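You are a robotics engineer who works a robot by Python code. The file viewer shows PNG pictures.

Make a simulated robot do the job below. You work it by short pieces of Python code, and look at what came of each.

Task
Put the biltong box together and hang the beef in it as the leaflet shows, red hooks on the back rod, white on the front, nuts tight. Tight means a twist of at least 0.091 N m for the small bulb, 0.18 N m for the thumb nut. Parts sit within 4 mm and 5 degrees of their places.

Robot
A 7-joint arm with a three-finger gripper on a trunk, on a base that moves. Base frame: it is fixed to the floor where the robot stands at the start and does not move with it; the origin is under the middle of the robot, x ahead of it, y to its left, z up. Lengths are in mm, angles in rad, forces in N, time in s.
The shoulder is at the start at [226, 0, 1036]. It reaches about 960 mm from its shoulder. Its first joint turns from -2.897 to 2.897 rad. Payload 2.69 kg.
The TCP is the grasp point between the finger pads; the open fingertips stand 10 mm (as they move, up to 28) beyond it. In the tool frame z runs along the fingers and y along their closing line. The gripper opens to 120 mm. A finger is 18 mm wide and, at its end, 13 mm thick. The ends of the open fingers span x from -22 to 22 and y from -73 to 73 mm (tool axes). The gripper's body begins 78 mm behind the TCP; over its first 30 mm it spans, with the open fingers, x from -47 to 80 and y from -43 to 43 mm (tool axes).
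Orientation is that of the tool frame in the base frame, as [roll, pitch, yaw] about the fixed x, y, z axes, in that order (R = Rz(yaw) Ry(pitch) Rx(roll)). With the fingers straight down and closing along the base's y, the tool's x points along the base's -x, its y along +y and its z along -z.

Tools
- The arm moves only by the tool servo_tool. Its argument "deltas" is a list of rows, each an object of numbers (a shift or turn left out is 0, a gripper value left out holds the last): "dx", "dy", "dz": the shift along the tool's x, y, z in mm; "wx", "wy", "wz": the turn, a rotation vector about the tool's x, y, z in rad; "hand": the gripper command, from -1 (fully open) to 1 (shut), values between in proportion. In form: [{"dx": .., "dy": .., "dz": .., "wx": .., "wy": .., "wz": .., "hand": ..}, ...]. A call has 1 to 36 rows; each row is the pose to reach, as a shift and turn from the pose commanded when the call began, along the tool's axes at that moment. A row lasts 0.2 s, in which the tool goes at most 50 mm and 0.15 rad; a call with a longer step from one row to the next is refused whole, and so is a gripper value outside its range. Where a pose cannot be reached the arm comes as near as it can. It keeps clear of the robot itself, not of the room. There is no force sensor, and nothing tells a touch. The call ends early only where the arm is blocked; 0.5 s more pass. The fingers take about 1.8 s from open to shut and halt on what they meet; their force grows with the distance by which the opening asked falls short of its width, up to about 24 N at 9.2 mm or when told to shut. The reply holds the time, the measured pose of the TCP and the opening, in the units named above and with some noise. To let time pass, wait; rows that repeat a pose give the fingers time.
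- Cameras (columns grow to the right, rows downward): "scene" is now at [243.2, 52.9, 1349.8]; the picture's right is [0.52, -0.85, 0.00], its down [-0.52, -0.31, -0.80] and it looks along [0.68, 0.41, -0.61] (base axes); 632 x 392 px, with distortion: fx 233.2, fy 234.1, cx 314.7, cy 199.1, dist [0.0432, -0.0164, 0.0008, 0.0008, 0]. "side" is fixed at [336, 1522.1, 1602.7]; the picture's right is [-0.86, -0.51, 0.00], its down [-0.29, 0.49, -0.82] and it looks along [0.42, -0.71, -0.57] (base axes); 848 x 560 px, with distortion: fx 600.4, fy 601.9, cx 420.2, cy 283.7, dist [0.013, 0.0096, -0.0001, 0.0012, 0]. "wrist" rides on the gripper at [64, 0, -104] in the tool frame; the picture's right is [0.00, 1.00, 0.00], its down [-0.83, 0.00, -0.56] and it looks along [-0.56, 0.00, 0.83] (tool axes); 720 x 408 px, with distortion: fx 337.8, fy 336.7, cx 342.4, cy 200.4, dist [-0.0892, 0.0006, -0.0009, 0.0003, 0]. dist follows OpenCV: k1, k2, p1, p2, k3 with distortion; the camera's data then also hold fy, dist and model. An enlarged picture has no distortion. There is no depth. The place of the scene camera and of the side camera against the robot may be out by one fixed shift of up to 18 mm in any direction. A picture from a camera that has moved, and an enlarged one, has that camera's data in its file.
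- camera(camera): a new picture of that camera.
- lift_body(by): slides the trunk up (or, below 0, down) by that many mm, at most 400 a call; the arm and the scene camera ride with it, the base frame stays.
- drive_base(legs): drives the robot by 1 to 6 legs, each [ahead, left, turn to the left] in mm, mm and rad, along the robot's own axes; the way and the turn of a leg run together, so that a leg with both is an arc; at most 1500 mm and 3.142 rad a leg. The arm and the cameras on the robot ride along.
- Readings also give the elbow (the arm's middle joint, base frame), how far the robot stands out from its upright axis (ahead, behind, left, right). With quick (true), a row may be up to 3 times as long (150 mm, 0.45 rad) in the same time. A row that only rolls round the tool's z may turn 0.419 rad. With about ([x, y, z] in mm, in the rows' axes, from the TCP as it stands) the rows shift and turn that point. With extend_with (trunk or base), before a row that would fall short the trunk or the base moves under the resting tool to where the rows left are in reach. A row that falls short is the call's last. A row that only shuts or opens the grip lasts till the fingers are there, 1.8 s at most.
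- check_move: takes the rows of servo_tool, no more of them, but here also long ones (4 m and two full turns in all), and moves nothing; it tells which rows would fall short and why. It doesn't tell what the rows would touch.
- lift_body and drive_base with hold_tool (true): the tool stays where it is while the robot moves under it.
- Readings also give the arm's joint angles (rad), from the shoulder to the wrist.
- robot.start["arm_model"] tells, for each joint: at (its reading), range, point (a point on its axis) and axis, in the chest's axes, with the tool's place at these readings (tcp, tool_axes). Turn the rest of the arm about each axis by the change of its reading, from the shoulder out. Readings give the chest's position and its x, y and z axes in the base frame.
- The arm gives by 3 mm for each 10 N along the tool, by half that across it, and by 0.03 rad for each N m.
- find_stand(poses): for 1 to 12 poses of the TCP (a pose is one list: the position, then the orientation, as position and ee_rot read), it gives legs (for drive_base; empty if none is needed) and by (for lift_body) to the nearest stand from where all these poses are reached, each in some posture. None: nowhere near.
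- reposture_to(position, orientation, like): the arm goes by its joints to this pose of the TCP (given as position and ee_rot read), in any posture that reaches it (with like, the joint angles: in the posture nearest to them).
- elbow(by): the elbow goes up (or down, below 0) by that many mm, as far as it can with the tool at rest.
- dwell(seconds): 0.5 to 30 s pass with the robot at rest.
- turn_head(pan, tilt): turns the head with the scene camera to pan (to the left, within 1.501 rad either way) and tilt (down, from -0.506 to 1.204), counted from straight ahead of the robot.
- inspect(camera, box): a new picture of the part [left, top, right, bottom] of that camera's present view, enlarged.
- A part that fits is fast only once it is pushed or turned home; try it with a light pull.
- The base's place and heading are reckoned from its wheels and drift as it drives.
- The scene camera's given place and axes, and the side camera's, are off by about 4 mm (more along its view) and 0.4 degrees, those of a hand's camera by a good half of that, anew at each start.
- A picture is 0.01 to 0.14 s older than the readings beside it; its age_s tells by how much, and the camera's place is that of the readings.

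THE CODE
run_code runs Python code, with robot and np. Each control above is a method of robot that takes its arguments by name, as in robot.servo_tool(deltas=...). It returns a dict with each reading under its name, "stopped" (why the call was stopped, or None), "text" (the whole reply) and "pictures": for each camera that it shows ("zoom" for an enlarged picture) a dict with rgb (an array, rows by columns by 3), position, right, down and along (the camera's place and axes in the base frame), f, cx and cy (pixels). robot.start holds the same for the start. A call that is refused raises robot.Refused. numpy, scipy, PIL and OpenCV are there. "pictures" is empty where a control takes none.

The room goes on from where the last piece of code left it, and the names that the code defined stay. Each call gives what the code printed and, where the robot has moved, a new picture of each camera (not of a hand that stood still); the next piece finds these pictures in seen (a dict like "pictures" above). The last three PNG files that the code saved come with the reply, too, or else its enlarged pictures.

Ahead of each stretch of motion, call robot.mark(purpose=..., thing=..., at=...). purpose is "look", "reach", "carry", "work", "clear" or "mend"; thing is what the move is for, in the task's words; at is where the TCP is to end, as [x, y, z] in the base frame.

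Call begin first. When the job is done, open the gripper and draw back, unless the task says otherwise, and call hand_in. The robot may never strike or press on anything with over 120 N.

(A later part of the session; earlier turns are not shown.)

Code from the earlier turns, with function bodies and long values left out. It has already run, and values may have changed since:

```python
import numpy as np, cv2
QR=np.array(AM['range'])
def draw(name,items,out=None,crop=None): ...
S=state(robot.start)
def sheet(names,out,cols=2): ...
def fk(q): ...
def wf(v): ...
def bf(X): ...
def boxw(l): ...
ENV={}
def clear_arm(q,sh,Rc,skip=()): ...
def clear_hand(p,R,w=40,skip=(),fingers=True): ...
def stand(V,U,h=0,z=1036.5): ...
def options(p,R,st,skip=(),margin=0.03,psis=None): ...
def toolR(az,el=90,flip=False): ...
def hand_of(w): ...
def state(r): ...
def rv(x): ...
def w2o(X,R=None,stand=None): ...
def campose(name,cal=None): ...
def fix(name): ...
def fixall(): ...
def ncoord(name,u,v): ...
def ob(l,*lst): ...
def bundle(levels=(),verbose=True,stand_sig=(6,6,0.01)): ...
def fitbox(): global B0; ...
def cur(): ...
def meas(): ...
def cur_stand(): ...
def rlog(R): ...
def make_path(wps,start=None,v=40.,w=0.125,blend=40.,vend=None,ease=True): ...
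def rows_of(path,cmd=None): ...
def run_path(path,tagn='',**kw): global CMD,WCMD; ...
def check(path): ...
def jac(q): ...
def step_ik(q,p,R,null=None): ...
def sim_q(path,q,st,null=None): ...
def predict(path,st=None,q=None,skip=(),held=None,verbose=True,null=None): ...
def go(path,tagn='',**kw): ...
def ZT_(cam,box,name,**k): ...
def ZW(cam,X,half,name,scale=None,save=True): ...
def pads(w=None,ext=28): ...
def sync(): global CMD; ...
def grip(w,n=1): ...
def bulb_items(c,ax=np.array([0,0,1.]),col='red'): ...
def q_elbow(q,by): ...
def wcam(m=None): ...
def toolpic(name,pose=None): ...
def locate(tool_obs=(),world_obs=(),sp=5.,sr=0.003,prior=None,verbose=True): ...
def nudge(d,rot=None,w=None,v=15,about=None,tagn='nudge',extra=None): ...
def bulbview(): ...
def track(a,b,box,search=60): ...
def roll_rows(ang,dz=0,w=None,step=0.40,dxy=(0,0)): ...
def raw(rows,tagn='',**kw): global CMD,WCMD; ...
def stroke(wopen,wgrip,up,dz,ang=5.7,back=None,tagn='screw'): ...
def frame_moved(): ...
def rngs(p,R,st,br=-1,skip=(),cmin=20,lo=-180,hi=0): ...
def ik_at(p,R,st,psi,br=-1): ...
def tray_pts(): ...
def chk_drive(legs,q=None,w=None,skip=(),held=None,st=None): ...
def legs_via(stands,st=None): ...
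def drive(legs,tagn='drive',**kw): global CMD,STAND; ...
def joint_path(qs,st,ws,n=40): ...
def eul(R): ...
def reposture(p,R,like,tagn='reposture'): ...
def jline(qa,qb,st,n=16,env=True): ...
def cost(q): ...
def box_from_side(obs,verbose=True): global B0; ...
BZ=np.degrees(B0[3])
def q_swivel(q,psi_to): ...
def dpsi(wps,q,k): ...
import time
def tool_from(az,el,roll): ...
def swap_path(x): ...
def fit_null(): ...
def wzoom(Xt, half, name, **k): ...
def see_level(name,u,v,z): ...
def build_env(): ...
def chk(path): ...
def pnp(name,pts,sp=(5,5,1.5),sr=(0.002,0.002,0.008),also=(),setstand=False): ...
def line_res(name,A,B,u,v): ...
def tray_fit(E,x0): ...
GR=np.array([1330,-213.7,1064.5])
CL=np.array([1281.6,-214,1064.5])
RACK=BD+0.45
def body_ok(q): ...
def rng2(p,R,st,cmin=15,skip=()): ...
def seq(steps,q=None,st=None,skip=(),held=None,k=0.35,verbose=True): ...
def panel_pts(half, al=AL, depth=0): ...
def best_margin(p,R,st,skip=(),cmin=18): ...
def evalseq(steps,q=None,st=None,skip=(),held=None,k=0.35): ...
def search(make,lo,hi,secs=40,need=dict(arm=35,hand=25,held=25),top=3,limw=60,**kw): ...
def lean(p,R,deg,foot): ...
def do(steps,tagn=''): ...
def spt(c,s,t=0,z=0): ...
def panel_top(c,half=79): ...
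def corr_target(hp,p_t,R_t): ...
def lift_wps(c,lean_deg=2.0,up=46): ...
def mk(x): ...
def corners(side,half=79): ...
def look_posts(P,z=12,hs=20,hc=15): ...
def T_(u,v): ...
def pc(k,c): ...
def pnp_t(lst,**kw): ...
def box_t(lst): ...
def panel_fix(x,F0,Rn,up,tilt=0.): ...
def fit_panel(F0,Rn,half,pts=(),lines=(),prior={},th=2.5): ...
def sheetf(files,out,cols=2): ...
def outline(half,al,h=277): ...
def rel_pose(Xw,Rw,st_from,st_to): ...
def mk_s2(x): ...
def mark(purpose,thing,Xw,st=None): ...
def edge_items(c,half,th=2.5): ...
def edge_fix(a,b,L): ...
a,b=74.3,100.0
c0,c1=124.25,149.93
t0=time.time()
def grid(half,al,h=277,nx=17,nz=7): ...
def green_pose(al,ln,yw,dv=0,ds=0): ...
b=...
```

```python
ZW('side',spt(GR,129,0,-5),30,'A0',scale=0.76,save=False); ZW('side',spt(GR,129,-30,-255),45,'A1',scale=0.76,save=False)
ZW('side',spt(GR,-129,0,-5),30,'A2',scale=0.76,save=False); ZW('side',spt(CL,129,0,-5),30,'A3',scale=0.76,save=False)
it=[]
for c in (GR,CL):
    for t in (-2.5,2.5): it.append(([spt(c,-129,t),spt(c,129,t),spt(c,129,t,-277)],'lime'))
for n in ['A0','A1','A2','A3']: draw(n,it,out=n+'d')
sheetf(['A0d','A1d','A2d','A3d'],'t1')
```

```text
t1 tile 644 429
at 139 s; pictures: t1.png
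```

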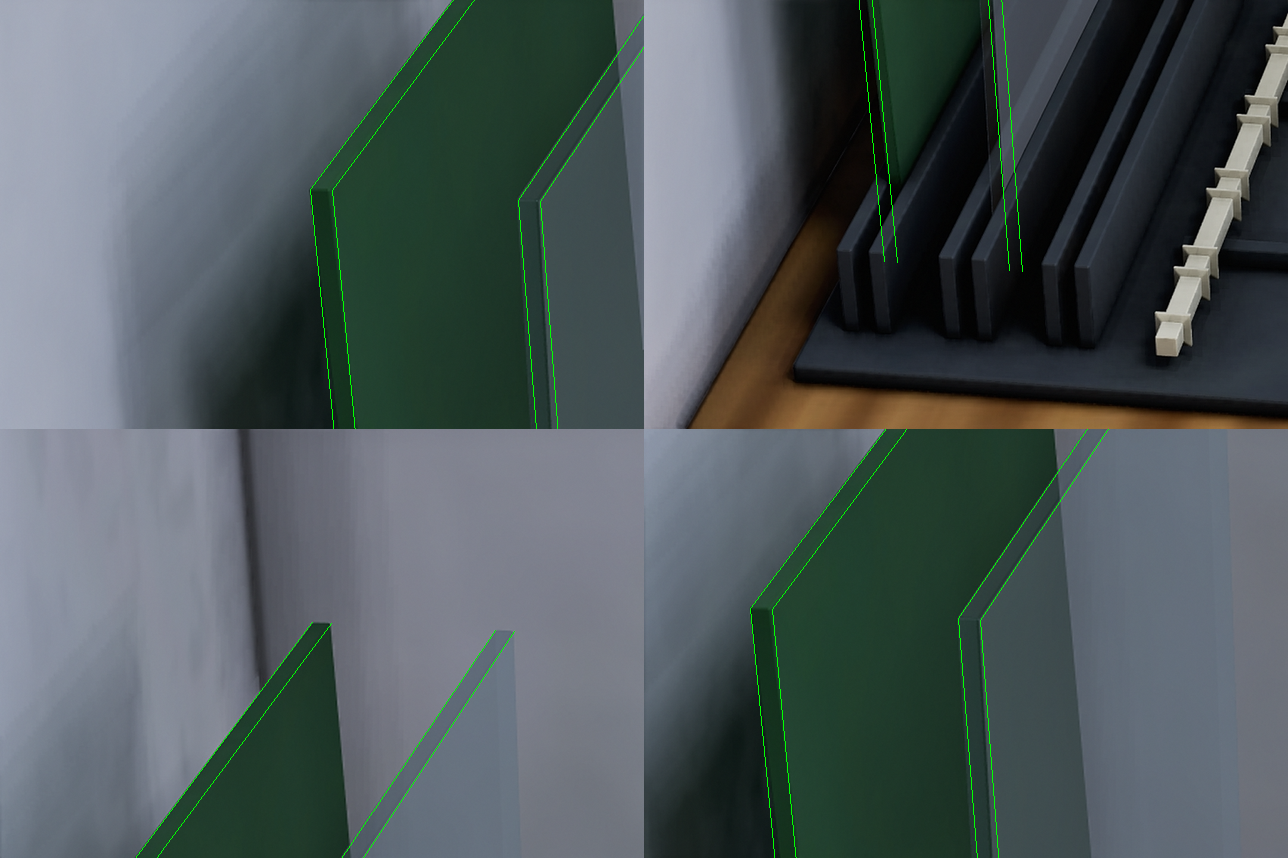

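```python
AL=36; PG=grid(129,AL,nx=13,nz=5)
p0,R0=cur()
def bw(V,U,z): return wf([V,U,z])
gp,gR=green_pose(AL,2.0,0.5)
def mk_in(x):
    Vv,Uv,h0,V1,U1=x[:5]
    return [('m',[(p0+[0,0,h0],R0,34)]),('d',[(Vv,Uv),(V1,U1)]),('h',None,('green','clear')),
            ('m',[(gp+bw(-25,30,75),rv([0,0,0.25])@gR,34),(gp+[0,0,42]-gR[:,2]*15,gR,34)]),('m',[(gp,gR,34)],dict(v=20))]
for x in ([420,60,80,628,-60],[480,60,100,628,-60],[500,40,120,628,-40]):
    print(x); q1,st1=seq(mk_in(x),skip=('panelL',))
```

```text
[420, 60, 80, 628, -60]
  rows 4 arm 122 fore/studFL @0 | hand 26 hand/studFL @0  | lim 0.40 j6 @0  psi [-108, -106, -104, -102] -102 q [ 1.16  1.76 -0.89  2.02  1.32 -1.57 -2.22]
  drive: arm 20 elbow/wallR @19 | hand 28 finger/studBR @7  | base 17 end shoulder [628. -60.] 0.0
  rows 14 arm 22 wrist/wallB @13 | hand 18 hand/wallB @13  | lim 0.04 j6 @11  psi [-99, -90, -85, -82, -80, -78, -78] -79 q [ 0.14  1.91 -1.7   0.41  0.84 -1.91 -1.61]
  rows 5 arm 21 wrist/wallB @4 | hand 18 hand/wallB @4  | lim 0.06 j6 @4  psi [-80, -80, -81, -81, -82] -82 q [ 0.28  1.84 -1.63  0.64  0.82 -1.95 -1.48]
[480, 60, 100, 628, -60]
  rows 4 arm 125 fore/postFR @0 | hand 31 hand/studFL @0  | lim 0.37 j2 @3  psi [-108, -106, -104, -103] -103 q [ 1.15  1.79 -0.86  1.98  1.35 -1.59 -2.24]
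  drive: arm 24 elbow/wallR @19 | hand 65 finger/studBR @6  | base 17 end shoulder [628. -60.] 0.0
  rows 14 arm 22 wrist/wallB @13 | hand 18 hand/wallB @13  | lim 0.04 j6 @11  psi [-99, -90, -85, -82, -80, -78, -78] -79 q [ 0.14  1.91 -1.7   0.41  0.84 -1.91 -1.61]
  rows 5 arm 21 wrist/wallB @4 | hand 18 hand/wallB @4  | lim 0.06 j6 @4  psi [-80, -81, -81, -81, -82] -82 q [ 0.28  1.84 -1.63  0.64  0.82 -1.95 -1.48]
[500, 40, 120, 628, -40]
  rows 5 arm 123 fore/studFL @0 | hand 28 hand/studFL @0  | lim 0.33 j2 @4  psi [-108, -106, -104, -103, -102] -102 q [ 1.15  1.84 -0.85  1.93  1.38 -1.59 -2.26]
  drive: arm 49 elbow/wallR @19 | hand 84 finger/studBR @6  | base 17 end shoulder [628. -40.] 0.0
  rows 14 arm 22 wrist/wallB @13 | hand 18 hand/wallB @13  | lim 0.06 j6 @11  psi [-98, -90, -85, -82, -80, -79, -79] -80 q [ 0.19  1.91 -1.68  0.44  0.82 -1.9  -1.62]
  rows 5 arm 21 wrist/wallB @4 | hand 18 hand/wallB @4  | lim 0.08 j6 @4  psi [-81, -81, -82, -82, -82] -82 q [ 0.31  1.84 -1.62  0.65  0.8  -1.93 -1.5 ]
at 139 s; pictures: none, as the robot has not moved
```

```python
def mk_in(x):
    Vv,Uv,h0,V1,U1=x[:5]
    return [('m',[(p0+[0,0,h0],R0,34)]),('d',[(Vv,Uv),(V1,U1)]),('h',None,('green','clear')),
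            ('m',[(gp+bw(-30,30,75),rv([0,0,0.3])@gR,34),(gp+[0,0,44]+bw(-2,0,0),rv([0,0,0.06])@gR,34)]),('m',[(gp,gR,34)],dict(v=20))]
q1,st1=seq(mk_in([500,40,105,622,-35]),skip=('panelL',))
Rb=toolR(BZ+90,AL)
def yawp(V,U,z,th,ln=0): return (bw(V,U,z),lean(np.zeros(3),toolR(RACK-90+th,AL),ln,np.zeros(3))[1],0)
def mk_out(x,gp=gp,gR=gR,st1=st1):
    V2,U2,a1,b1,z1,a2,b2,z2,a3,b3,z3=x
    u1,R1=lean(gp+[0,0,48],gR,1.0,bw(GR[0],GR[1],830))
    hi,Rh=rel_pose(boxw([87,0,277+32]),Rb,st1,stand(V2,U2))
    return [('h',PG,('green','rack')),('m',[(gp+[0,0,14]+bw(-0.5,0,0),gR,0),(u1,R1,0),yawp(1313,-160,1135,12,1.5),yawp(a1,b1,z1,35),yawp(a2,b2,z2,75),yawp(a3,b3,z3,125),(hi,Rh,0)],dict(blend=15)),
            ('d',[(V2,U2)]),('h',None,()),('m',[(boxw([87,0,282]),Rb,0)]),('m',[(boxw([87,0,-2]),Rb,0)],dict(v=30))]
seq(mk_out([520,40,1280,-30,1200,1200,10,1290,1140,30,1370]),q=q1,st=st1)
xb=search(mk_out,[470,-40,1240,-70,1150,1130,-60,1200,1070,-40,1300],[600,130,1300,20,1260,1240,70,1360,1200,100,1395],secs=80,q=q1,st=st1,need=dict(arm=22,hand=18,held=13),limw=150)
```

```text
rows 5 arm 121 fore/studFL @0 | hand 26 hand/studFL @0  | lim 0.35 j2 @4  psi [-108, -106, -104, -102, -101] -101 q [ 1.16  1.81 -0.87  1.96  1.36 -1.58 -2.24]
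  drive: arm 50 elbow/wallR @19 | hand 72 finger/studBR @6  | base 23 end shoulder [622. -35.] 0.0
  rows 13 arm 35 wrist/wallB @12 | hand 25 hand/wallB @12  | lim 0.09 j6 @10  psi [-98, -90, -85, -82, -81, -80, -81] -81 q [ 0.29  1.91 -1.64  0.59  0.83 -1.88 -1.6 ]
  rows 4 arm 21 wrist/wallB @3 | hand 18 hand/wallB @3  | lim 0.11 j6 @3  psi [-81, -82, -82, -83] -83 q [ 0.28  1.83 -1.62  0.58  0.79 -1.9  -1.53]
  rows 28 arm 24 wrist/wallB @0 | hand 20 hand/wallB @0 | held 8 clear @4 | lim 0.00 j7 @21 SHORT 86 @27 psi [-83, -82, -83, -94, -112, -130, -163] -166 q [ 0.31  1.78 -0.15  1.51  1.88 -2.01 -3.  ]
  drive: arm 3 upper/postFR @9 | hand 253 finger/studBR @0 | held 1 studBR @1 | base 34 end shoulder [520.  40.] 0.0
  rows 4 arm 2 upper/postFR @3 | hand 270 finger/studBR @3  | lim 0.00 j6 @0 SHORT 79 @3 psi [-166, -166, -166, -166] -166 q [ 0.31  1.72 -0.15  1.57  1.88 -2.01 -3.  ]
  rows 11 arm 1 upper/postFR @1 | hand 18 hand/studBR @10  | lim 0.00 j6 @0 SHORT 97 @10 psi [-166, -167, -167, -167, -168, -168, -168, -168, -168, -168, -168] -168 q [ 0.33  1.09 -0.2   2.19  1.78 -2.01 -3.  ]
684 1017.5 [ 600.  -40. 1265.  -60. 1161. 1216.   66. 1343. 1170.  -16. 1314.] {'rows': 28.0, 'arm': 1000000000.0, 'hand': 1000000000.0, 'held': 1000000000.0, 'short': 4.52, 'body': 0.0, 'lim': 1000000000.0}
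684 1017.5 [ 600.  -40. 1266.  -41. 1188. 1216.   56. 1343. 1171.  -15. 1317.] {'rows': 28.0, 'arm': 1000000000.0, 'hand': 1000000000.0, 'held': 1000000000.0, 'short': 4.52, 'body': 0.0, 'lim': 1000000000.0}
684 1017.5 [ 600.  -40. 1275.  -49. 1176. 1170.   67. 1360. 1170.    2. 1300.] {'rows': 28.0, 'arm': 1000000000.0, 'hand': 1000000000.0, 'held': 1000000000.0, 'short': 4.52, 'body': 0.0, 'lim': 1000000000.0}
at 139 s; pictures: none, as the robot has not moved
```

```python
print(QR.T)
def show(p,R,st,psis=range(-180,181,20),skip=(),allb=True):
    o=options(p,R,st,skip,0.0,psis=np.radians(list(psis)))
    for x in sorted(o,key=lambda x:(x[1][5]>0,x[0])):
        if x[1][1]>0: print('   psi %4d'%np.degrees(x[0]),np.round(x[1],2),'lim %.2f clr %.0f'%(x[2],x[3]),'' if body_ok(x[1]) else 'BODY')
for V,U in ((520,40),(622,-35),(480,110)):
    for z in (300,-2):
        print(V,U,z); show(boxw([87,0,z]),Rb,stand(V,U),psis=range(-170,171,15))
```

```text
[[-2.86 -1.15 -2.57  0.03 -2.86 -2.01 -3.  ]
 [ 2.86  2.16  2.57  2.57  2.86  2.01  3.  ]]
520 40 300
   psi -155 [ 0.41  1.89 -0.29  1.17  1.92 -1.97  2.94] lim 0.04 clr 24 
   psi -140 [ 0.55  1.94 -0.46  1.17  2.11 -1.84  2.88] lim 0.12 clr 52 
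   psi -125 [ 0.69  2.01 -0.63  1.17  2.31 -1.72  2.79] lim 0.15 clr 80 
   psi -110 [ 0.81  2.11 -0.79  1.17  2.52 -1.63  2.68] lim 0.06 clr 103 
   psi -155 [ 0.41  1.89 -0.29  1.17 -1.22  1.97 -0.2 ] lim 0.04 clr 24 
   psi -140 [ 0.55  1.94 -0.46  1.17 -1.03  1.84 -0.26] lim 0.17 clr 52 
   psi -125 [ 0.69  2.01 -0.63  1.17 -0.83  1.72 -0.35] lim 0.15 clr 80 
   psi -110 [ 0.81  2.11 -0.79  1.17 -0.62  1.63 -0.46] lim 0.06 clr 103 
520 40 -2
   psi -155 [ 0.57  1.08 -0.45  1.98  1.77 -1.84  2.91] lim 0.10 clr 44 
   psi -140 [ 0.78  1.2  -0.68  1.98  1.91 -1.63  2.85] lim 0.15 clr 65 
   psi -125 [ 0.94  1.35 -0.87  1.98  2.05 -1.43  2.76] lim 0.24 clr 77 
   psi -110 [ 1.07  1.53 -1.03  1.98  2.23 -1.25  2.64] lim 0.36 clr 82 
   psi  -95 [ 1.16  1.73 -1.17  1.98  2.43 -1.09  2.48] lim 0.43 clr 82 
   psi  -80 [ 1.24  1.93 -1.3   1.98  2.69 -0.97  2.26] lim 0.17 clr 82 
   psi -155 [ 0.57  1.08 -0.45  1.98 -1.37  1.84 -0.24] lim 0.17 clr 44 
   psi -140 [ 0.78  1.2  -0.68  1.98 -1.24  1.63 -0.29] lim 0.38 clr 65 
   psi -125 [ 0.94  1.35 -0.87  1.98 -1.09  1.43 -0.38] lim 0.58 clr 77 
   psi -110 [ 1.07  1.53 -1.03  1.98 -0.92  1.25 -0.5 ] lim 0.58 clr 82 
   psi  -95 [ 1.16  1.73 -1.17  1.98 -0.71  1.09 -0.67] lim 0.44 clr 82 
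   psi  -80 [ 1.24  1.93 -1.3   1.98 -0.45  0.97 -0.88] lim 0.23 clr 82 
   psi  -65 [ 1.29  2.15 -1.42  1.98 -0.15  0.9  -1.14] lim 0.02 clr 82 BODY
622 -35 300
   psi -155 [ 0.28  1.86 -0.24  1.5   1.9  -1.91 -2.97] lim 0.03 clr 36 
   psi -155 [ 0.28  1.86 -0.24  1.5  -1.24  1.91  0.17] lim 0.09 clr 36 
   psi -140 [ 0.46  1.92 -0.37  1.5  -1.07  1.75  0.09] lim 0.25 clr 52 
   psi -125 [ 0.63  1.99 -0.5   1.5  -0.88  1.6  -0.01] lim 0.17 clr 66 
   psi -110 [ 0.8   2.09 -0.62  1.5  -0.69  1.48 -0.13] lim 0.08 clr 74 
622 -35 -2
   psi  -95 [ 1.14  1.71 -1.04  2.3   2.28 -0.94  2.86] lim 0.14 clr 46 
   psi  -80 [ 1.25  1.92 -1.12  2.3   2.54 -0.78  2.63] lim 0.24 clr 48 
   psi -155 [ 0.43  1.05 -0.43  2.3  -1.41  1.81  0.12] lim 0.20 clr 39 
   psi -140 [ 0.66  1.17 -0.64  2.3  -1.31  1.58  0.07] lim 0.27 clr 67 
   psi -125 [ 0.85  1.33 -0.81  2.3  -1.2   1.35 -0.01] lim 0.27 clr 76 
   psi -110 [ 1.01  1.51 -0.94  2.3  -1.05  1.13 -0.12] lim 0.27 clr 61 
   psi  -95 [ 1.14  1.71 -1.04  2.3  -0.86  0.94 -0.28] lim 0.27 clr 46 
   psi  -80 [ 1.25  1.92 -1.12  2.3  -0.6   0.78 -0.51] lim 0.24 clr 48 
   psi  -65 [ 1.36  2.14 -1.18  2.3  -0.25  0.68 -0.84] lim 0.02 clr 68 BODY
480 110 300
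   psi -140 [ 0.61  1.99 -0.51  0.92  2.15 -1.94  2.66] lim 0.07 clr 49 
   psi -125 [ 0.72  2.06 -0.7   0.92  2.36 -1.85  2.58] lim 0.11 clr 78 
   psi -110 [ 0.82  2.14 -0.89  0.92  2.57 -1.78  2.49] lim 0.02 clr 106 
   psi -140 [ 0.61  1.99 -0.51  0.92 -0.99  1.94 -0.48] lim 0.07 clr 49 
   psi -125 [ 0.72  2.06 -0.7   0.92 -0.78  1.85 -0.56] lim 0.11 clr 78 
   psi -110 [ 0.82  2.14 -0.89  0.92 -0.57  1.78 -0.65] lim 0.02 clr 106 
480 110 -2
   psi -155 [ 0.67  1.13 -0.45  1.79  1.82 -1.9   2.72] lim 0.11 clr 41 
   psi -140 [ 0.86  1.24 -0.69  1.79  1.97 -1.7   2.65] lim 0.30 clr 62 
   psi -125 [ 1.01  1.38 -0.89  1.79  2.13 -1.52  2.56] lim 0.44 clr 75 
   psi -110 [ 1.12  1.55 -1.06  1.79  2.31 -1.36  2.43] lim 0.55 clr 82 
   psi  -95 [ 1.2   1.74 -1.22  1.79  2.52 -1.22  2.27] lim 0.34 clr 82 
   psi  -80 [ 1.26  1.93 -1.37  1.79  2.76 -1.12  2.08] lim 0.10 clr 82 
   psi -155 [ 0.67  1.13 -0.45  1.79 -1.32  1.9  -0.42] lim 0.11 clr 41 
   psi -140 [ 0.86  1.24 -0.69  1.79 -1.17  1.7  -0.49] lim 0.30 clr 62 
   psi -125 [ 1.01  1.38 -0.89  1.79 -1.01  1.52 -0.58] lim 0.49 clr 75 
   psi -110 [ 1.12  1.55 -1.06  1.79 -0.83  1.36 -0.71] lim 0.61 clr 82 
   psi  -95 [ 1.2   1.74 -1.22  1.79 -0.62  1.22 -0.87] lim 0.43 clr 82 
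   psi  -80 [ 1.26  1.93 -1.37  1.79 -0.38  1.12 -1.06] lim 0.23 clr 82 
   psi  -65 [ 1.29  2.14 -1.52  1.79 -0.12  1.07 -1.28] lim 0.03 clr 82
at 139 s; pictures: none, as the robot has not moved
```

```python
from scipy.interpolate import PchipInterpolator
def jpath(qs,st,w0,w1,v=46,wr=0.142,start=None):
    qs=np.array(qs); d=np.r_[0,np.cumsum(np.linalg.norm(np.diff(qs,axis=0),axis=1))]; f=PchipInterpolator(d/d[-1],qs); ss=np.linspace(0,1,600)
    P=[]
    for s in ss:
        E,W,p,R,_,_=fk(f(s)); P.append((st[1]@p+st[0],st[1]@R))
    if start is not None:
        dp=start[0]-P[0][0]; dr=rlog(start[1]@P[0][1].T); P=[(p+dp*max(0,1-4*s),rv(dr*max(0,1-4*s))@R) for (p,R),s in zip(P,ss)]
    Q=f(ss); c=np.r_[0,np.cumsum([max(np.linalg.norm(b[0]-a[0])/v,np.linalg.norm(rlog(b[1]@a[1].T))/wr,np.abs(qb-qa).max()/0.33) for a,b,qa,qb in zip(P[:-1],P[1:],Q[:-1],Q[1:])])]
    n=int(np.ceil(c[-1])); idx=[int(np.argmin(np.abs(c-c[-1]*(i+1)/n))) for i in range(n)]
    return [(P[i][0],P[i][1],w0+(w1-w0)*min(1,2*ss[i])) for i in idx]
def flipq(q): q=np.array(q,float); q[4]-=np.pi*np.sign(q[4]); q[5]*=-1; q[6]-=np.pi*np.sign(q[6]); return q
st0=cur_stand(); stP=stand(622,-35)
pc_,Rc_=gp+bw(-70,60,120),rv([0,0,0.35])@gR
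qc=ik_at(pc_,Rc_,stP,-85); print(qc, flipq(qc))
qf=flipq(qc)
up=[('m',[(p0+[0,0,60],R0,22)],dict(ease=False))]
qa,_=seq(up,skip=('panelL',))
for q7m in (-0.9,-0.4):
    m1=np.r_[qa[:4]*0.6+qf[:4]*0.4,0.1,-0.5,q7m-0.15]; m2=np.r_[qa[:4]*0.5+qf[:4]*0.5,-0.1,0.4,q7m+0.15]; m3=np.r_[qa[:4]*0.25+qf[:4]*0.75,-1.5,0.85,0.9]
    path=jpath([qa,m1,m2,m3,qf],st0,22,34); o=sim_q(path,qa,st0,dict(k=0.35,pw=5,wts=np.ones(7)))
    print(len(path)); predict(path,st0,qa)
    for (p,R,w),x in list(zip(path,o))[::2]: print('  ',bf(p).round(),R[:,2].round(2),x[0].round(2),'' if body_ok(x[0]) else 'BODY')
```

```text
[ 0.6   2.09 -1.47  1.23  1.05 -1.98 -1.54] [ 0.6   2.09 -1.47  1.23 -2.09  1.98  1.6 ]
  rows 2 arm 126 fore/postFR @0 | hand 36 hand/studFL @0  | lim 0.39 j6 @0  psi [-108, -106] -106 q [ 1.14  1.69 -0.89  2.06  1.26 -1.61 -2.22]
37
  rows 37 arm 73 fore/studFL @10 | hand 52 finger/panelL @0  | lim 0.00 j2 @20  psi [-103, -108, -110, -69, -68, -75, -72] -72 q [ 0.6   2.13 -1.52  1.23 -2.03  1.95  1.61]
   [ 898.  296. 1163.] [ 0.8   0.23 -0.56] [ 1.14  1.72 -0.93  2.03  1.16 -1.54 -2.11] 
   [ 939.  289. 1206.] [ 0.9   0.2  -0.38] [ 1.1   1.75 -0.96  1.98  0.95 -1.44 -1.91] 
   [ 974.  294. 1260.] [ 0.97  0.21 -0.15] [ 1.03  1.73 -0.97  1.92  0.7  -1.33 -1.74] 
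   [ 998.  317. 1317.] [0.96 0.27 0.1 ] [ 0.93  1.68 -0.95  1.86  0.45 -1.18 -1.63] 
   [1007.  363. 1368.] [0.86 0.4  0.31] [ 0.84  1.62 -0.9   1.8   0.29 -0.93 -1.58] 
   [1002.  426. 1396.] [0.69 0.58 0.43] [ 0.77  1.59 -0.89  1.74  0.3  -0.65 -1.6 ] 
   [ 982.  490. 1396.] [0.48 0.77 0.43] [ 0.8   1.66 -0.96  1.71  0.5  -0.36 -1.66] 
   [ 950.  544. 1378.] [0.25 0.9  0.35] [ 0.89  1.86 -1.15  1.69  0.75 -0.01 -1.67] 
   [ 911.  583. 1348.] [0.01 0.97 0.23] [ 0.96  2.09 -1.34  1.67  0.79  0.36 -1.49] 
   [ 898.  606. 1298.] [-0.12  0.99  0.01] [ 0.93  2.16 -1.43  1.62  0.47  0.54 -1.08] 
   [ 933.  600. 1247.] [-0.01  0.98 -0.21] [ 0.88  2.16 -1.45  1.57 -0.03  0.53 -0.52] 
   [ 978.  576. 1215.] [ 0.18  0.92 -0.36] [ 0.84  2.16 -1.47  1.52 -0.53  0.53  0.03] 
   [1023.  539. 1195.] [ 0.39  0.81 -0.45] [ 0.8   2.16 -1.49  1.48 -1.    0.58  0.55] 
   [1057.  492. 1179.] [ 0.57  0.63 -0.53] [ 0.76  2.16 -1.52  1.43 -1.34  0.73  0.94] 
   [1070.  440. 1164.] [ 0.68  0.41 -0.61] [ 0.72  2.13 -1.49  1.38 -1.58  0.98  1.16] 
   [1067.  383. 1157.] [ 0.74  0.15 -0.65] [ 0.68  2.09 -1.46  1.34 -1.77  1.26  1.31] 
   [1050.  331. 1158.] [ 0.74 -0.1  -0.66] [ 0.65  2.07 -1.44  1.31 -1.91  1.51  1.41] 
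   [1021.  286. 1168.] [ 0.69 -0.35 -0.64] [ 0.63  2.09 -1.46  1.27 -1.99  1.74  1.51] 
   [ 981.  251. 1185.] [ 0.57 -0.57 -0.59] [ 0.6   2.13 -1.52  1.23 -2.03  1.95  1.61] 
39
  rows 39 arm 59 fore/studFL @13 | hand 47 finger/panelL @0  | lim 0.00 j2 @19  psi [-103, -106, -123, -73, -68, -71, -76] -73 q [ 0.6   2.12 -1.51  1.23 -2.04  1.95  1.61]
   [ 892.  295. 1157.] [ 0.78  0.22 -0.58] [ 1.14  1.72 -0.92  2.04  1.19 -1.56 -2.09] 
   [ 923.  286. 1187.] [ 0.87  0.19 -0.46] [ 1.12  1.74 -0.95  2.    1.03 -1.5  -1.85] 
   [ 952.  282. 1224.] [ 0.94  0.17 -0.3 ] [ 1.07  1.73 -0.96  1.95  0.84 -1.44 -1.63] 
   [ 977.  289. 1267.] [ 0.98  0.19 -0.12] [ 0.99  1.69 -0.95  1.91  0.63 -1.36 -1.45] 
   [ 997.  312. 1316.] [0.96 0.25 0.09] [ 0.9   1.63 -0.91  1.86  0.42 -1.22 -1.31] 
   [1007.  351. 1360.] [0.89 0.36 0.28] [ 0.8   1.56 -0.85  1.81  0.29 -1.01 -1.23] 
   [1004.  409. 1391.] [0.74 0.53 0.41] [ 0.73  1.53 -0.81  1.76  0.3  -0.75 -1.23] 
   [ 989.  474. 1398.] [0.54 0.72 0.44] [ 0.73  1.57 -0.86  1.72  0.51 -0.48 -1.3 ] 
   [ 960.  530. 1384.] [0.31 0.87 0.38] [ 0.85  1.76 -1.06  1.69  0.88 -0.15 -1.39] 
   [ 923.  573. 1358.] [0.08 0.96 0.27] [ 0.97  2.11 -1.35  1.67  1.05  0.32 -1.22] 
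   [ 895.  603. 1315.] [-0.11  0.99  0.08] [ 0.94  2.16 -1.42  1.63  0.61  0.52 -0.76] 
   [ 924.  603. 1256.] [-0.04  0.98 -0.17] [ 0.89  2.16 -1.45  1.58  0.07  0.53 -0.3 ] 
   [ 975.  578. 1216.] [ 0.17  0.92 -0.35] [ 0.84  2.16 -1.47  1.53 -0.49  0.53  0.16] 
   [1024.  538. 1194.] [ 0.39  0.8  -0.45] [ 0.8   2.16 -1.49  1.48 -1.01  0.58  0.61] 
   [1058.  489. 1178.] [ 0.57  0.62 -0.53] [ 0.75  2.16 -1.52  1.42 -1.36  0.74  0.95] 
   [1071.  434. 1164.] [ 0.69  0.39 -0.61] [ 0.71  2.13 -1.49  1.38 -1.61  1.    1.16] 
   [1068.  379. 1159.] [ 0.75  0.14 -0.65] [ 0.68  2.09 -1.46  1.34 -1.79  1.27  1.29] 
   [1051.  328. 1161.] [ 0.75 -0.11 -0.65] [ 0.65  2.07 -1.44  1.31 -1.93  1.52  1.4 ] 
   [1020.  283. 1171.] [ 0.69 -0.36 -0.63] [ 0.62  2.09 -1.46  1.27 -2.01  1.75  1.51] 
   [ 981.  251. 1185.] [ 0.57 -0.57 -0.59] [ 0.6   2.12 -1.51  1.23 -2.04  1.95  1.61]
at 139 s; pictures: none, as the robot has not moved
```

```python
def flip_path(qa,qf,st,q5c,q7m,a=0.5,b=0.4,m3=(-1.5,0.85,0.9),start=None,w0=22,w1=34):
    m1=np.r_[qa[:4]*0.6+qf[:4]*0.4,q5c+0.05,-a,q7m-0.15]; m2=np.r_[qa[:4]*0.5+qf[:4]*0.5,q5c-0.05,b,q7m+0.15]; m3=np.r_[qa[:4]*0.25+qf[:4]*0.75,m3]
    return jpath([qa,m1,m2,m3,qf],st,w0,w1,start=start)
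for q5c,q7m in ((0.3,-1.3),(0.0,-1.2),(0,-0.9),(-0.3,-0.9),(0.6,-1.5)):
    path=flip_path(qa,qf,st0,q5c,q7m); res=[]
    for k,wts in ((0,np.ones(7)),(0.15,np.ones(7)),(0.35,np.ones(7)),(0.7,np.ones(7)),(0.2,np.array([2,2,2,2,1,1,1.]))):
        o=sim_q(path,qa,st0,dict(k=k,pw=5,wts=wts)); Q=np.array([x[0] for x in o])
        res.append('%s dq%.2f psi%d..%d'%('F' if Q[-1,5]>0 else '-',np.abs(np.diff(Q,axis=0)).max(),*np.degrees([min(x[2] for x in o),max(x[2] for x in o)])))
    print(q5c,q7m,len(path),res)
```

```text
0.3 -1.3 37 ['F dq0.26 psi0..0', 'F dq0.26 psi0..0', 'F dq0.26 psi0..0', 'F dq0.26 psi0..0', 'F dq0.26 psi0..0']
0.0 -1.2 38 ['F dq0.28 psi0..0', 'F dq0.28 psi0..0', 'F dq0.28 psi0..0', 'F dq0.28 psi0..0', 'F dq0.28 psi0..0']
0 -0.9 38 ['F dq0.28 psi0..0', 'F dq0.28 psi0..0', 'F dq0.28 psi0..0', 'F dq0.28 psi0..0', 'F dq0.28 psi0..0']
-0.3 -0.9 40 ['F dq0.29 psi0..0', 'F dq0.29 psi0..0', 'F dq0.29 psi0..0', 'F dq0.29 psi0..0', 'F dq0.29 psi0..0']
0.6 -1.5 36 ['- dq0.49 psi0..14', '- dq0.52 psi0..14', 'F dq0.45 psi0..0', 'F dq0.41 psi0..0', 'F dq0.47 psi0..0']
at 139 s; pictures: none, as the robot has not moved
```

```python
pu=make_path([(p0+[0,0,60],R0,22)],ease=False,v=30)
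fp=pu+flip_path(qa,qf,st0,0.05,-1.2,start=(pu[-1][0],pu[-1][1]))
print(len(fp))
sub=fp[1:8:2]+fp[8:30]+fp[31::2]+[fp[-1]]; pl,Rl,_=fp[-1]
probe=sub+[(pl,Rl@rv([0,0,-1.0]),34),(pl,Rl@rv([0,0,-2.0]),34),(pl,Rl@rv([0,0,-2.8]),34)]
print(len(probe)); r=robot.check_move(deltas=rows_of(probe)); print(r['text'][:700])
qe=predict(fp)
for Vv,Uv in ((400,20),(450,20),(500,20),(450,80),(520,60)):
    print(Vv,Uv); chk_drive(legs_via([(Vv,Uv),(622,-35)]),q=qe,w=34)
```

```text
41
35
every row is in reach
  rows 41 arm 82 fore/studFL @13 | hand 7 finger/panelL @0  | lim 0.00 j2 @21  psi [-108, -100, -112, -82, -68, -68, -77] -72 q [ 0.6   2.13 -1.52  1.23 -2.03  1.95  1.61]
400 20
  drive: arm 65 upper/postFR @19 | hand 71 finger/studBR @5  | base 23 end shoulder [622. -35.] 0.0
450 20
  drive: arm 65 upper/postFR @19 | hand 91 finger/studBR @4  | base 23 end shoulder [622. -35.] 0.0
500 20
  drive: arm 65 upper/postFR @19 | hand 92 finger/wallB @19  | base 23 end shoulder [622. -35.] 0.0
450 80
  drive: arm 63 upper/postFR @18 | hand 92 finger/wallB @19  | base 23 end shoulder [622. -35.] 0.0
520 60
  drive: arm 57 upper/postFR @13 | hand 92 finger/wallB @19  | base 23 end shoulder [622. -35.] 0.0
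at 139 s; pictures: scene, wrist, side
```

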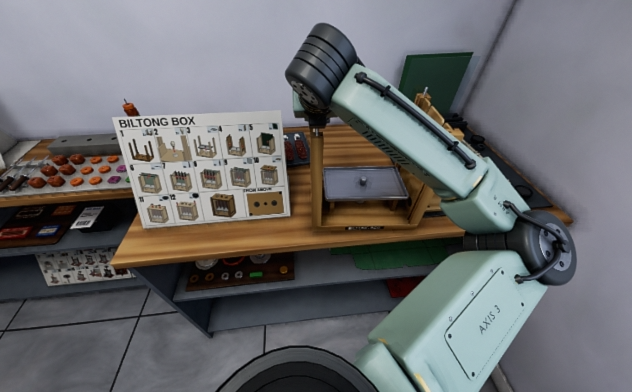

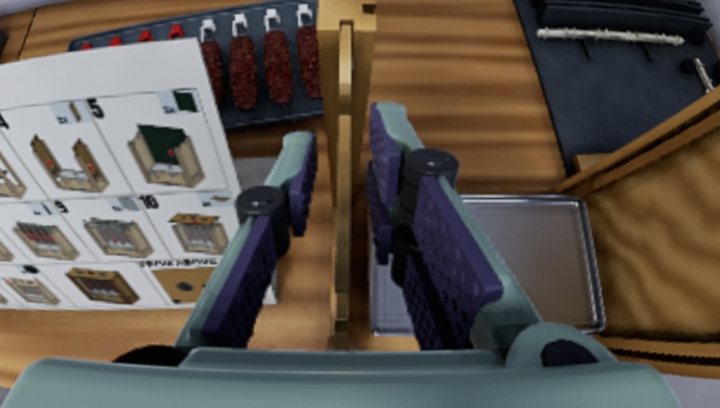

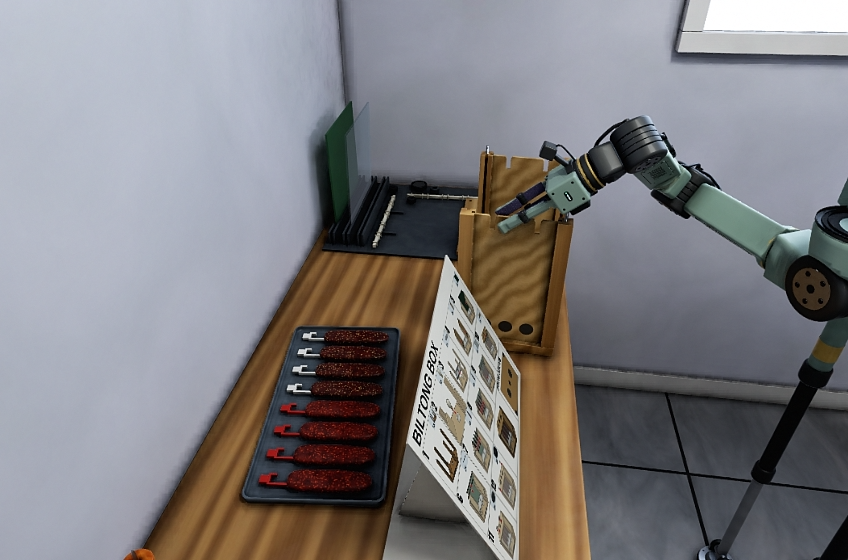

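```python
stP=stand(622,-35)
steps_in=[('h',None,('green','clear')),('m',[(gp+[0,0,44]+bw(-2,0,0),rv([0,0,0.06])@gR,34)]),('m',[(gp,gR,34)],dict(v=20))]
q1,st1=seq(steps_in,q=qe,st=stP)
def mk_out(x,gp=gp,gR=gR,st1=st1):
    V2,U2,a0,b0,a1,b1,z1,a2,b2,z2,a3,b3,z3=x
    u1,R1=lean(gp+[0,0,48],gR,0.5,bw(GR[0],GR[1],830))
    hi,Rh=rel_pose(boxw([87,0,277+32]),Rb,st1,stand(V2,U2))
    return [('h',PG,('green','rack')),('m',[(gp+[0,0,14]+bw(-0.5,0,0),gR,0),(u1,R1,0),yawp(a0,b0,1135,10,1.5),yawp(a1,b1,z1,35),yawp(a2,b2,z2,75),yawp(a3,b3,z3,125),(hi,Rh,0)],dict(blend=15)),
            ('d',[(V2,U2)]),('h',None,()),('m',[(boxw([87,0,282]),Rb,0)]),('m',[(boxw([87,0,-2]),Rb,0)],dict(v=30))]
xb=search(mk_out,[470,-40,1312,-170,1260,-50,1150,1130,-60,1200,1070,-40,1300],[600,130,1328,-100,1310,40,1260,1240,70,1360,1200,100,1395],secs=100,q=q1,st=st1,need=dict(arm=35,hand=25,held=25),limw=150)
seq(mk_out(xb),q=q1,st=st1)
```

```text
rows 5 arm 35 wrist/wallB @4 | hand 25 hand/wallB @4  | lim 0.06 j2 @0  psi [-72, -72, -72, -71, -71] -71 q [ 0.29  1.96 -1.8   0.59 -2.13  1.84  1.57]
  rows 4 arm 21 wrist/wallB @3 | hand 18 hand/wallB @3  | lim 0.16 j6 @1  psi [-70, -70, -69, -69] -69 q [ 0.27  1.9  -1.86  0.57 -2.1   1.84  1.66]
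496 67.7 [ 519.   70. 1312. -141. 1291.  -50. 1150. 1219.   24. 1200. 1139.   18. 1395.] {'rows': 41.0, 'arm': 22.64, 'hand': 18.22, 'held': 13.0, 'short': 0.01, 'body': 0.0, 'lim': 0.03}
496 67.8 [ 494.   -0. 1323. -152. 1286.  -50. 1150. 1232.   31. 1200. 1078.   -3. 1371.] {'rows': 41.0, 'arm': 22.61, 'hand': 18.22, 'held': 13.0, 'short': 0.01, 'body': 0.0, 'lim': 0.03}
496 67.9 [ 508.   41. 1320. -151. 1289.  -50. 1151. 1224.   30. 1202. 1102.   -6. 1390.] {'rows': 41.0, 'arm': 22.62, 'hand': 18.22, 'held': 13.0, 'short': 0.01, 'body': 0.0, 'lim': 0.03}
  rows 28 arm 23 wrist/wallB @0 | hand 19 hand/wallB @0 | held 13 clear @4 | lim 0.03 j2 @7  psi [-68, -66, -71, -85, -107, -128, -137] -136 q [ 0.64  1.99 -0.52  1.1  -0.93  1.84 -0.34]
  drive: arm 51 upper/postFR @8 | hand 279 finger/studBR @3 | held 13 studBR @9 | base 34 end shoulder [518.88  69.88] 0.0
  rows 2 arm 54 upper/postFR @0 | hand 270 finger/studBR @1  | lim 0.20 j6 @0  psi [-134, -133] -133 q [ 0.7   1.93 -0.55  1.22 -0.89  1.78 -0.34]
  rows 11 arm 61 upper/postFR @0 | hand 18 hand/studBR @10  | lim 0.26 j6 @0  psi [-131, -130, -129, -128, -127, -125, -124, -124, -123, -122, -121] -121 q [ 1.04  1.4  -0.92  1.96 -1.    1.41 -0.47]
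at 139 s; pictures: none, as the robot has not moved
```

```python
mark('reach','green back panel',gp)
ok=go(fp,'swing')
print(S['q'])
```

```text
swing t=143.8 stop=None p=[ 606.   884.7 1342.2] w=31.0 q=[ 0.94  2.06 -1.32  1.66  0.64  0.41 -1.58] psi=-77 base=[-24.1, 379.3, 0.394] chestz=1035
    joints allow a turn about the tool's z of [4.712, -2.793]
   err [ 1.48 -0.31 -1.99] [-0.79 -5.24  0.19]
swing t=148.6 stop=None p=[ 809.8  602.6 1184.8] w=34.2 q=[ 0.59  2.08 -1.45  1.23 -2.12  2.    1.59] psi=-78 base=[-24.0, 379.3, 0.394] chestz=1036
    joints allow a turn about the tool's z of [1.396, -4.538]
   err [-0.39  0.41 -0.05] [ 0.26 -4.58 -4.39]
[ 0.59  2.08 -1.45  1.23 -2.12  2.    1.59]
at 149 s; pictures: scene, wrist, side
```

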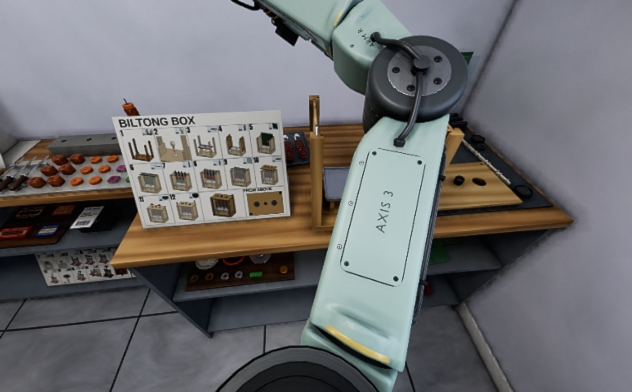

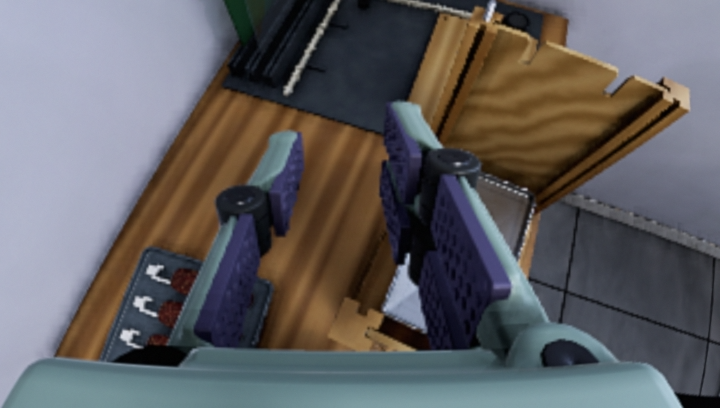

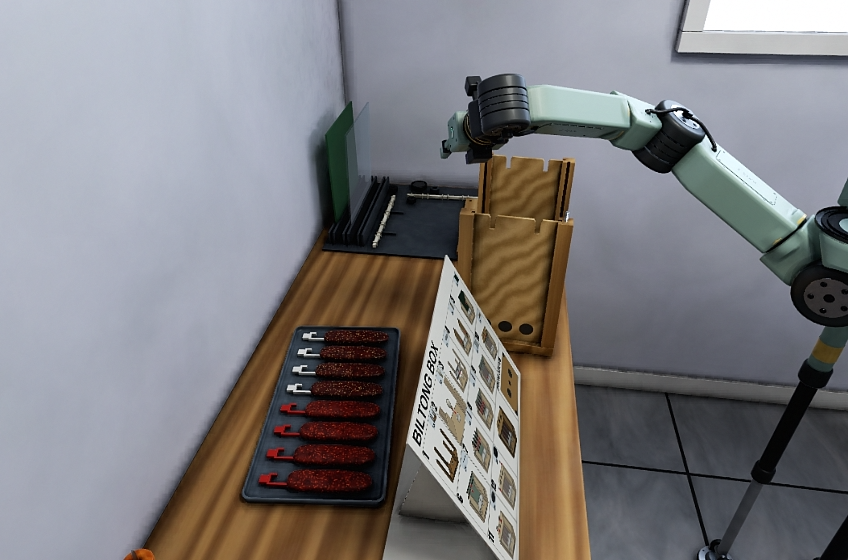

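```python
do.held=None; do.skip=()
ok=do([('d',[(450,30),(622,-35)])])
P=[boxw([-87,-137,0]),boxw([87,-137,0]),boxw([-87,137,0]),boxw([87,137,0])]
for i,X in enumerate(P): ZW('scene',X,20,'B%d'%i,scale=1.02,save=False)
sheet(['B0','B1','B2','B3'],'t1')
```

```text
drive: arm 64 upper/postFR @19 | hand 92 finger/wallB @19  | base 23 end shoulder [622. -35.] 0.0
drive t=152.7 stop=None p=[1215.8  331.8 1185.4] w=34.2 q=[ 0.59  2.08 -1.45  1.23 -2.12  2.    1.59] psi=-78 base=[378.1, 119.5, 0.38] chestz=1036
   shoulder [ 621.93  -32.04 1036.1 ] heading -0.4
t1 tile 645 397
at 153 s; pictures: scene, wrist, side, t1.png
```

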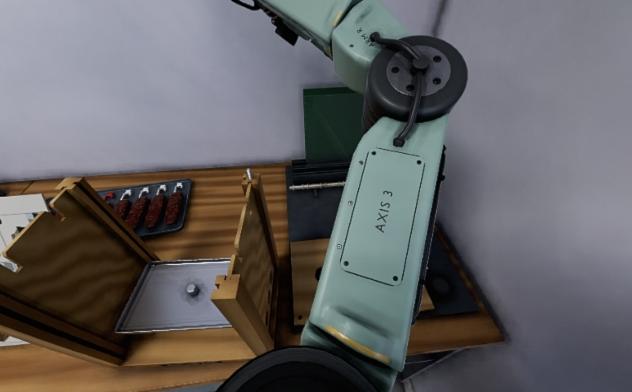

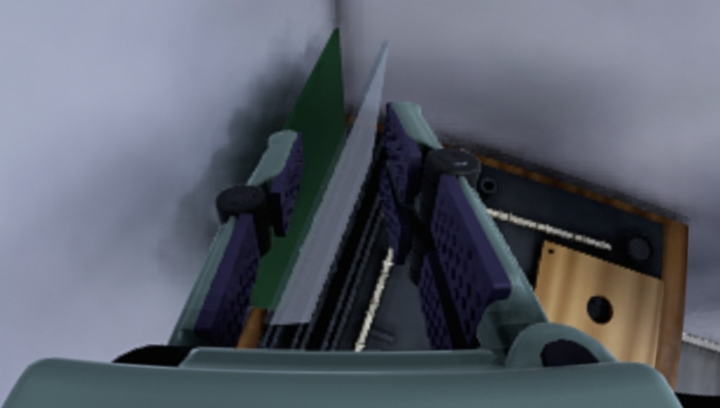

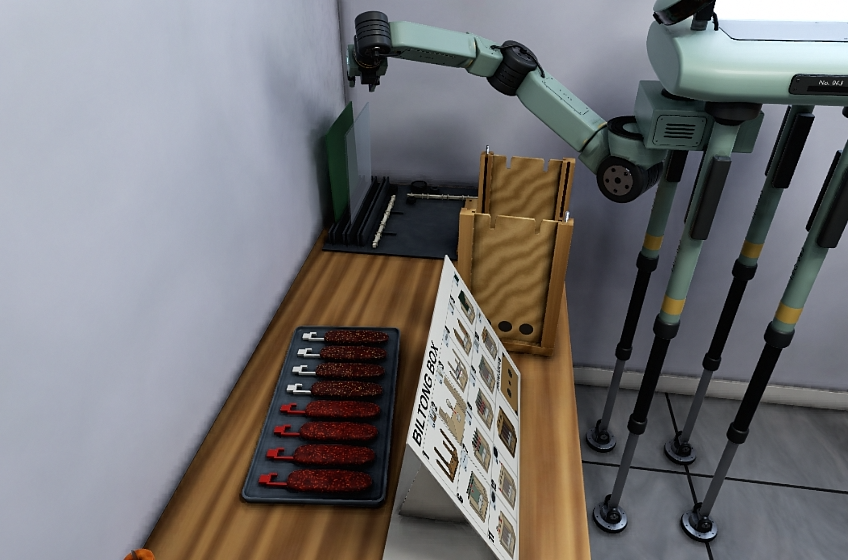

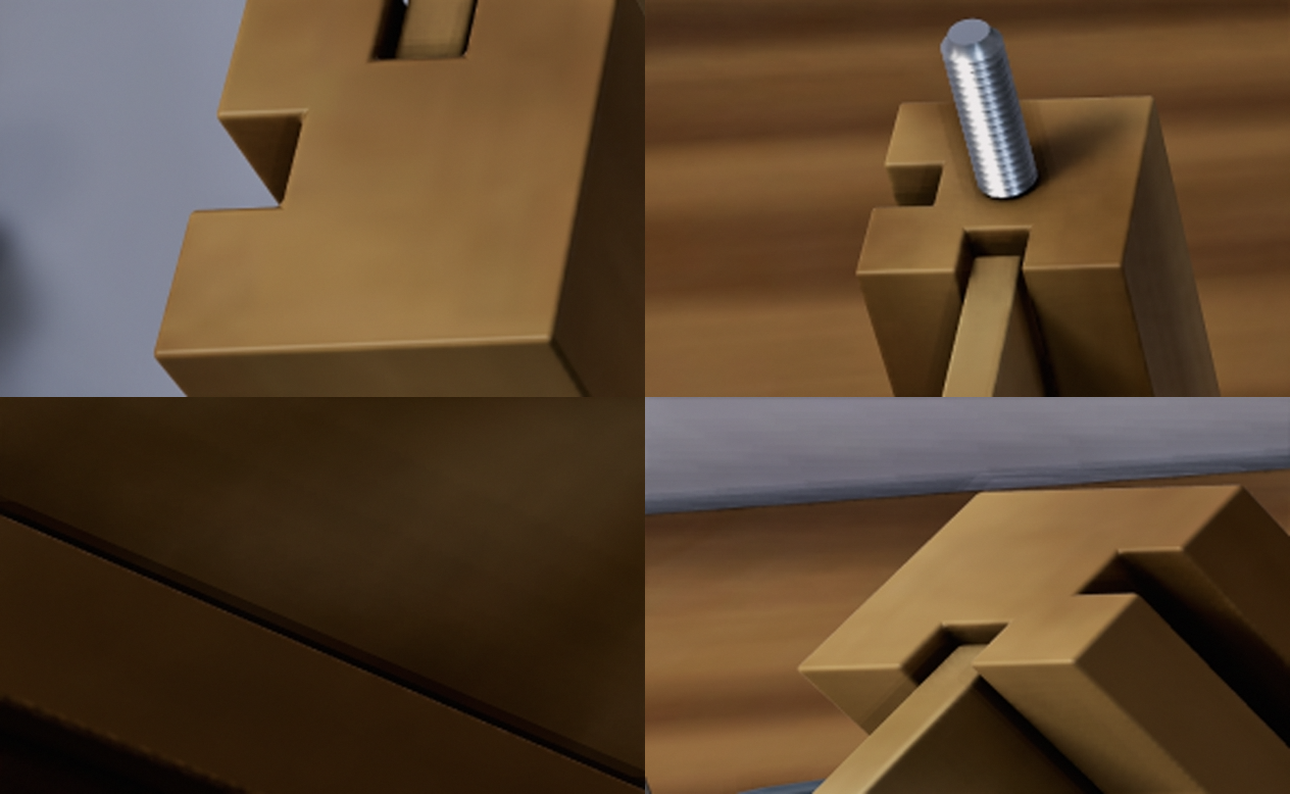

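```python
def TT(u,v,names,tw,th,cols=2): return names[int(u//tw)+cols*int(v//th)],u%tw,v%th
def pnp_s(lst,names,tw=645,th=397,**kw):
    pts=[]
    for X,u,v in lst:
        n,uu,vv=TT(u,v,names,tw,th); pts.append((boxw([*X,0]) if len(X)==2 else X,uu,vv,n))
    return pnp(names[0],pts,also=tuple(names[1:]),**kw)
print(bf(cur_stand()[0]),bf(cur()[0]))
pnp_s([((-b,-c0),157,355),((-b,-c1),551,340),((b,-c0),901,103),((b,-c1),1151,97),((a,-c1),1121,266),((a,-c0),858,273),((b,c1),979,492),((b,c0),1242,486),((a,c0),1075,661),((a,c1),801,668)],['B0','B1','B2','B3'],setstand=True)
print(bf(cur_stand()[0]),bf(cur()[0]))
```

```text
[ 621.93  -32.04 1036.1 ] [1252.33 -153.34 1185.4 ]
Traceback (most recent call last):
  File "code147", line 8, in <module>
    pnp_s([((-b,-c0),157,355),((-b,-c1),551,340),((b,-c0),901,103),((b,-c1),1151,97),((a,-c1),1121,266),((a,-c0),858,273),((b,c1),979,492),((b,c0),1242,486),((a,c0),1075,661),((a,c1),801,668)],['B0','B1','B2','B3'],setstand=True)
             ^^
TypeError: bad operand type for unary -: 'tuple'
at 153 s; pictures: none, as the robot has not moved
```

```python
XI,XO,YI,YO=74.3,100.0,124.25,149.93
pnp_s([((-XO,-YI),157,355),((-XO,-YO),551,340),((XO,-YI),901,103),((XO,-YO),1151,97),((XI,-YO),1121,266),((XI,-YI),858,273),((XO,YO),979,492),((XO,YI),1242,486),((XI,YI),1075,661),((XI,YO),801,668)],['B0','B1','B2','B3'],setstand=True)
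print(bf(cur_stand()[0]),bf(cur()[0]))
seq(steps_in)
```

```text
pnp [-4.43  2.79  1.25] [-1.78  0.57 -1.81] res px 2.4
[ 618.89  -27.78 1036.1 ] [1249.07 -150.22 1185.4 ]
  rows 5 arm 30 upper/postFR @4 | hand 25 hand/wallB @4  | lim 0.04 j6 @0  psi [-76, -75, -74, -73, -72] -72 q [ 0.26  1.94 -1.79  0.55 -2.16  1.83  1.54]
  rows 4 arm 21 wrist/wallB @3 | hand 18 hand/wallB @3  | lim 0.18 j6 @0  psi [-71, -71, -70, -69] -69 q [ 0.24  1.89 -1.86  0.53 -2.12  1.82  1.63]
at 153 s; pictures: none, as the robot has not moved
```

```python
st=cur_stand()
for ps in (-60,-70,-80,-90,-100):
    o=[x for x in options(gp,gR,st,('green','clear','wallB'),0.0,psis=np.radians([ps])) if x[1][5]>0 and x[1][1]>0]
    if o: print(ps,o[0][1].round(2),clear_arm(o[0][1],*st,('green','clear','wallB')))
ok=do(steps_in[:2],'pre')
ZW('wrist',spt(GR,-125),30,'W0',scale=0.9,save=False); ZW('wrist',spt(GR,70),30,'W1',scale=0.9,save=False)
ZW('side',cur()[0],70,'A0',scale=0.76,save=False); ZW('side',cur()[0]+[0,0,0],30,'A1',scale=0.76,save=False)
sheet(['W0','W1','A0','A1'],'t1')
```

```text
-60 [ 0.23  1.93 -2.02  0.53 -1.96  1.78  1.65] (np.float64(26.423625253307435), 'upper/postFR')
-70 [ 0.24  1.89 -1.85  0.53 -2.13  1.82  1.63] (np.float64(27.76966033090865), 'upper/postFR')
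-80 [ 0.25  1.84 -1.68  0.53 -2.31  1.86  1.6 ] (np.float64(28.439828788987697), 'upper/postFR')
-90 [ 0.25  1.8  -1.51  0.53 -2.49  1.89  1.56] (np.float64(28.40066826624684), 'upper/postFR')
-100 [ 0.25  1.75 -1.34  0.53 -2.67  1.92  1.52] (np.float64(27.64228019400835), 'upper/postFR')
  rows 5 arm 30 upper/postFR @4 | hand 25 hand/wallB @4  | lim 0.04 j6 @0  psi [-76, -75, -74, -73, -72] -72 q [ 0.26  1.94 -1.79  0.55 -2.16  1.83  1.54]
pre t=154.2 stop=None p=[1301.6  299.1 1109.1] w=34.2 q=[ 0.29  1.92 -1.68  0.59 -2.27  1.87  1.54] psi=-78 base=[378.1, 119.5, 0.38] chestz=1037
    joints allow a turn about the tool's z of [1.571, -4.538]
   err [-3.   -0.82  0.76] [-2.06  0.22  2.52]
t1 tile 648 429
at 154 s; pictures: scene, wrist, side, t1.png
```

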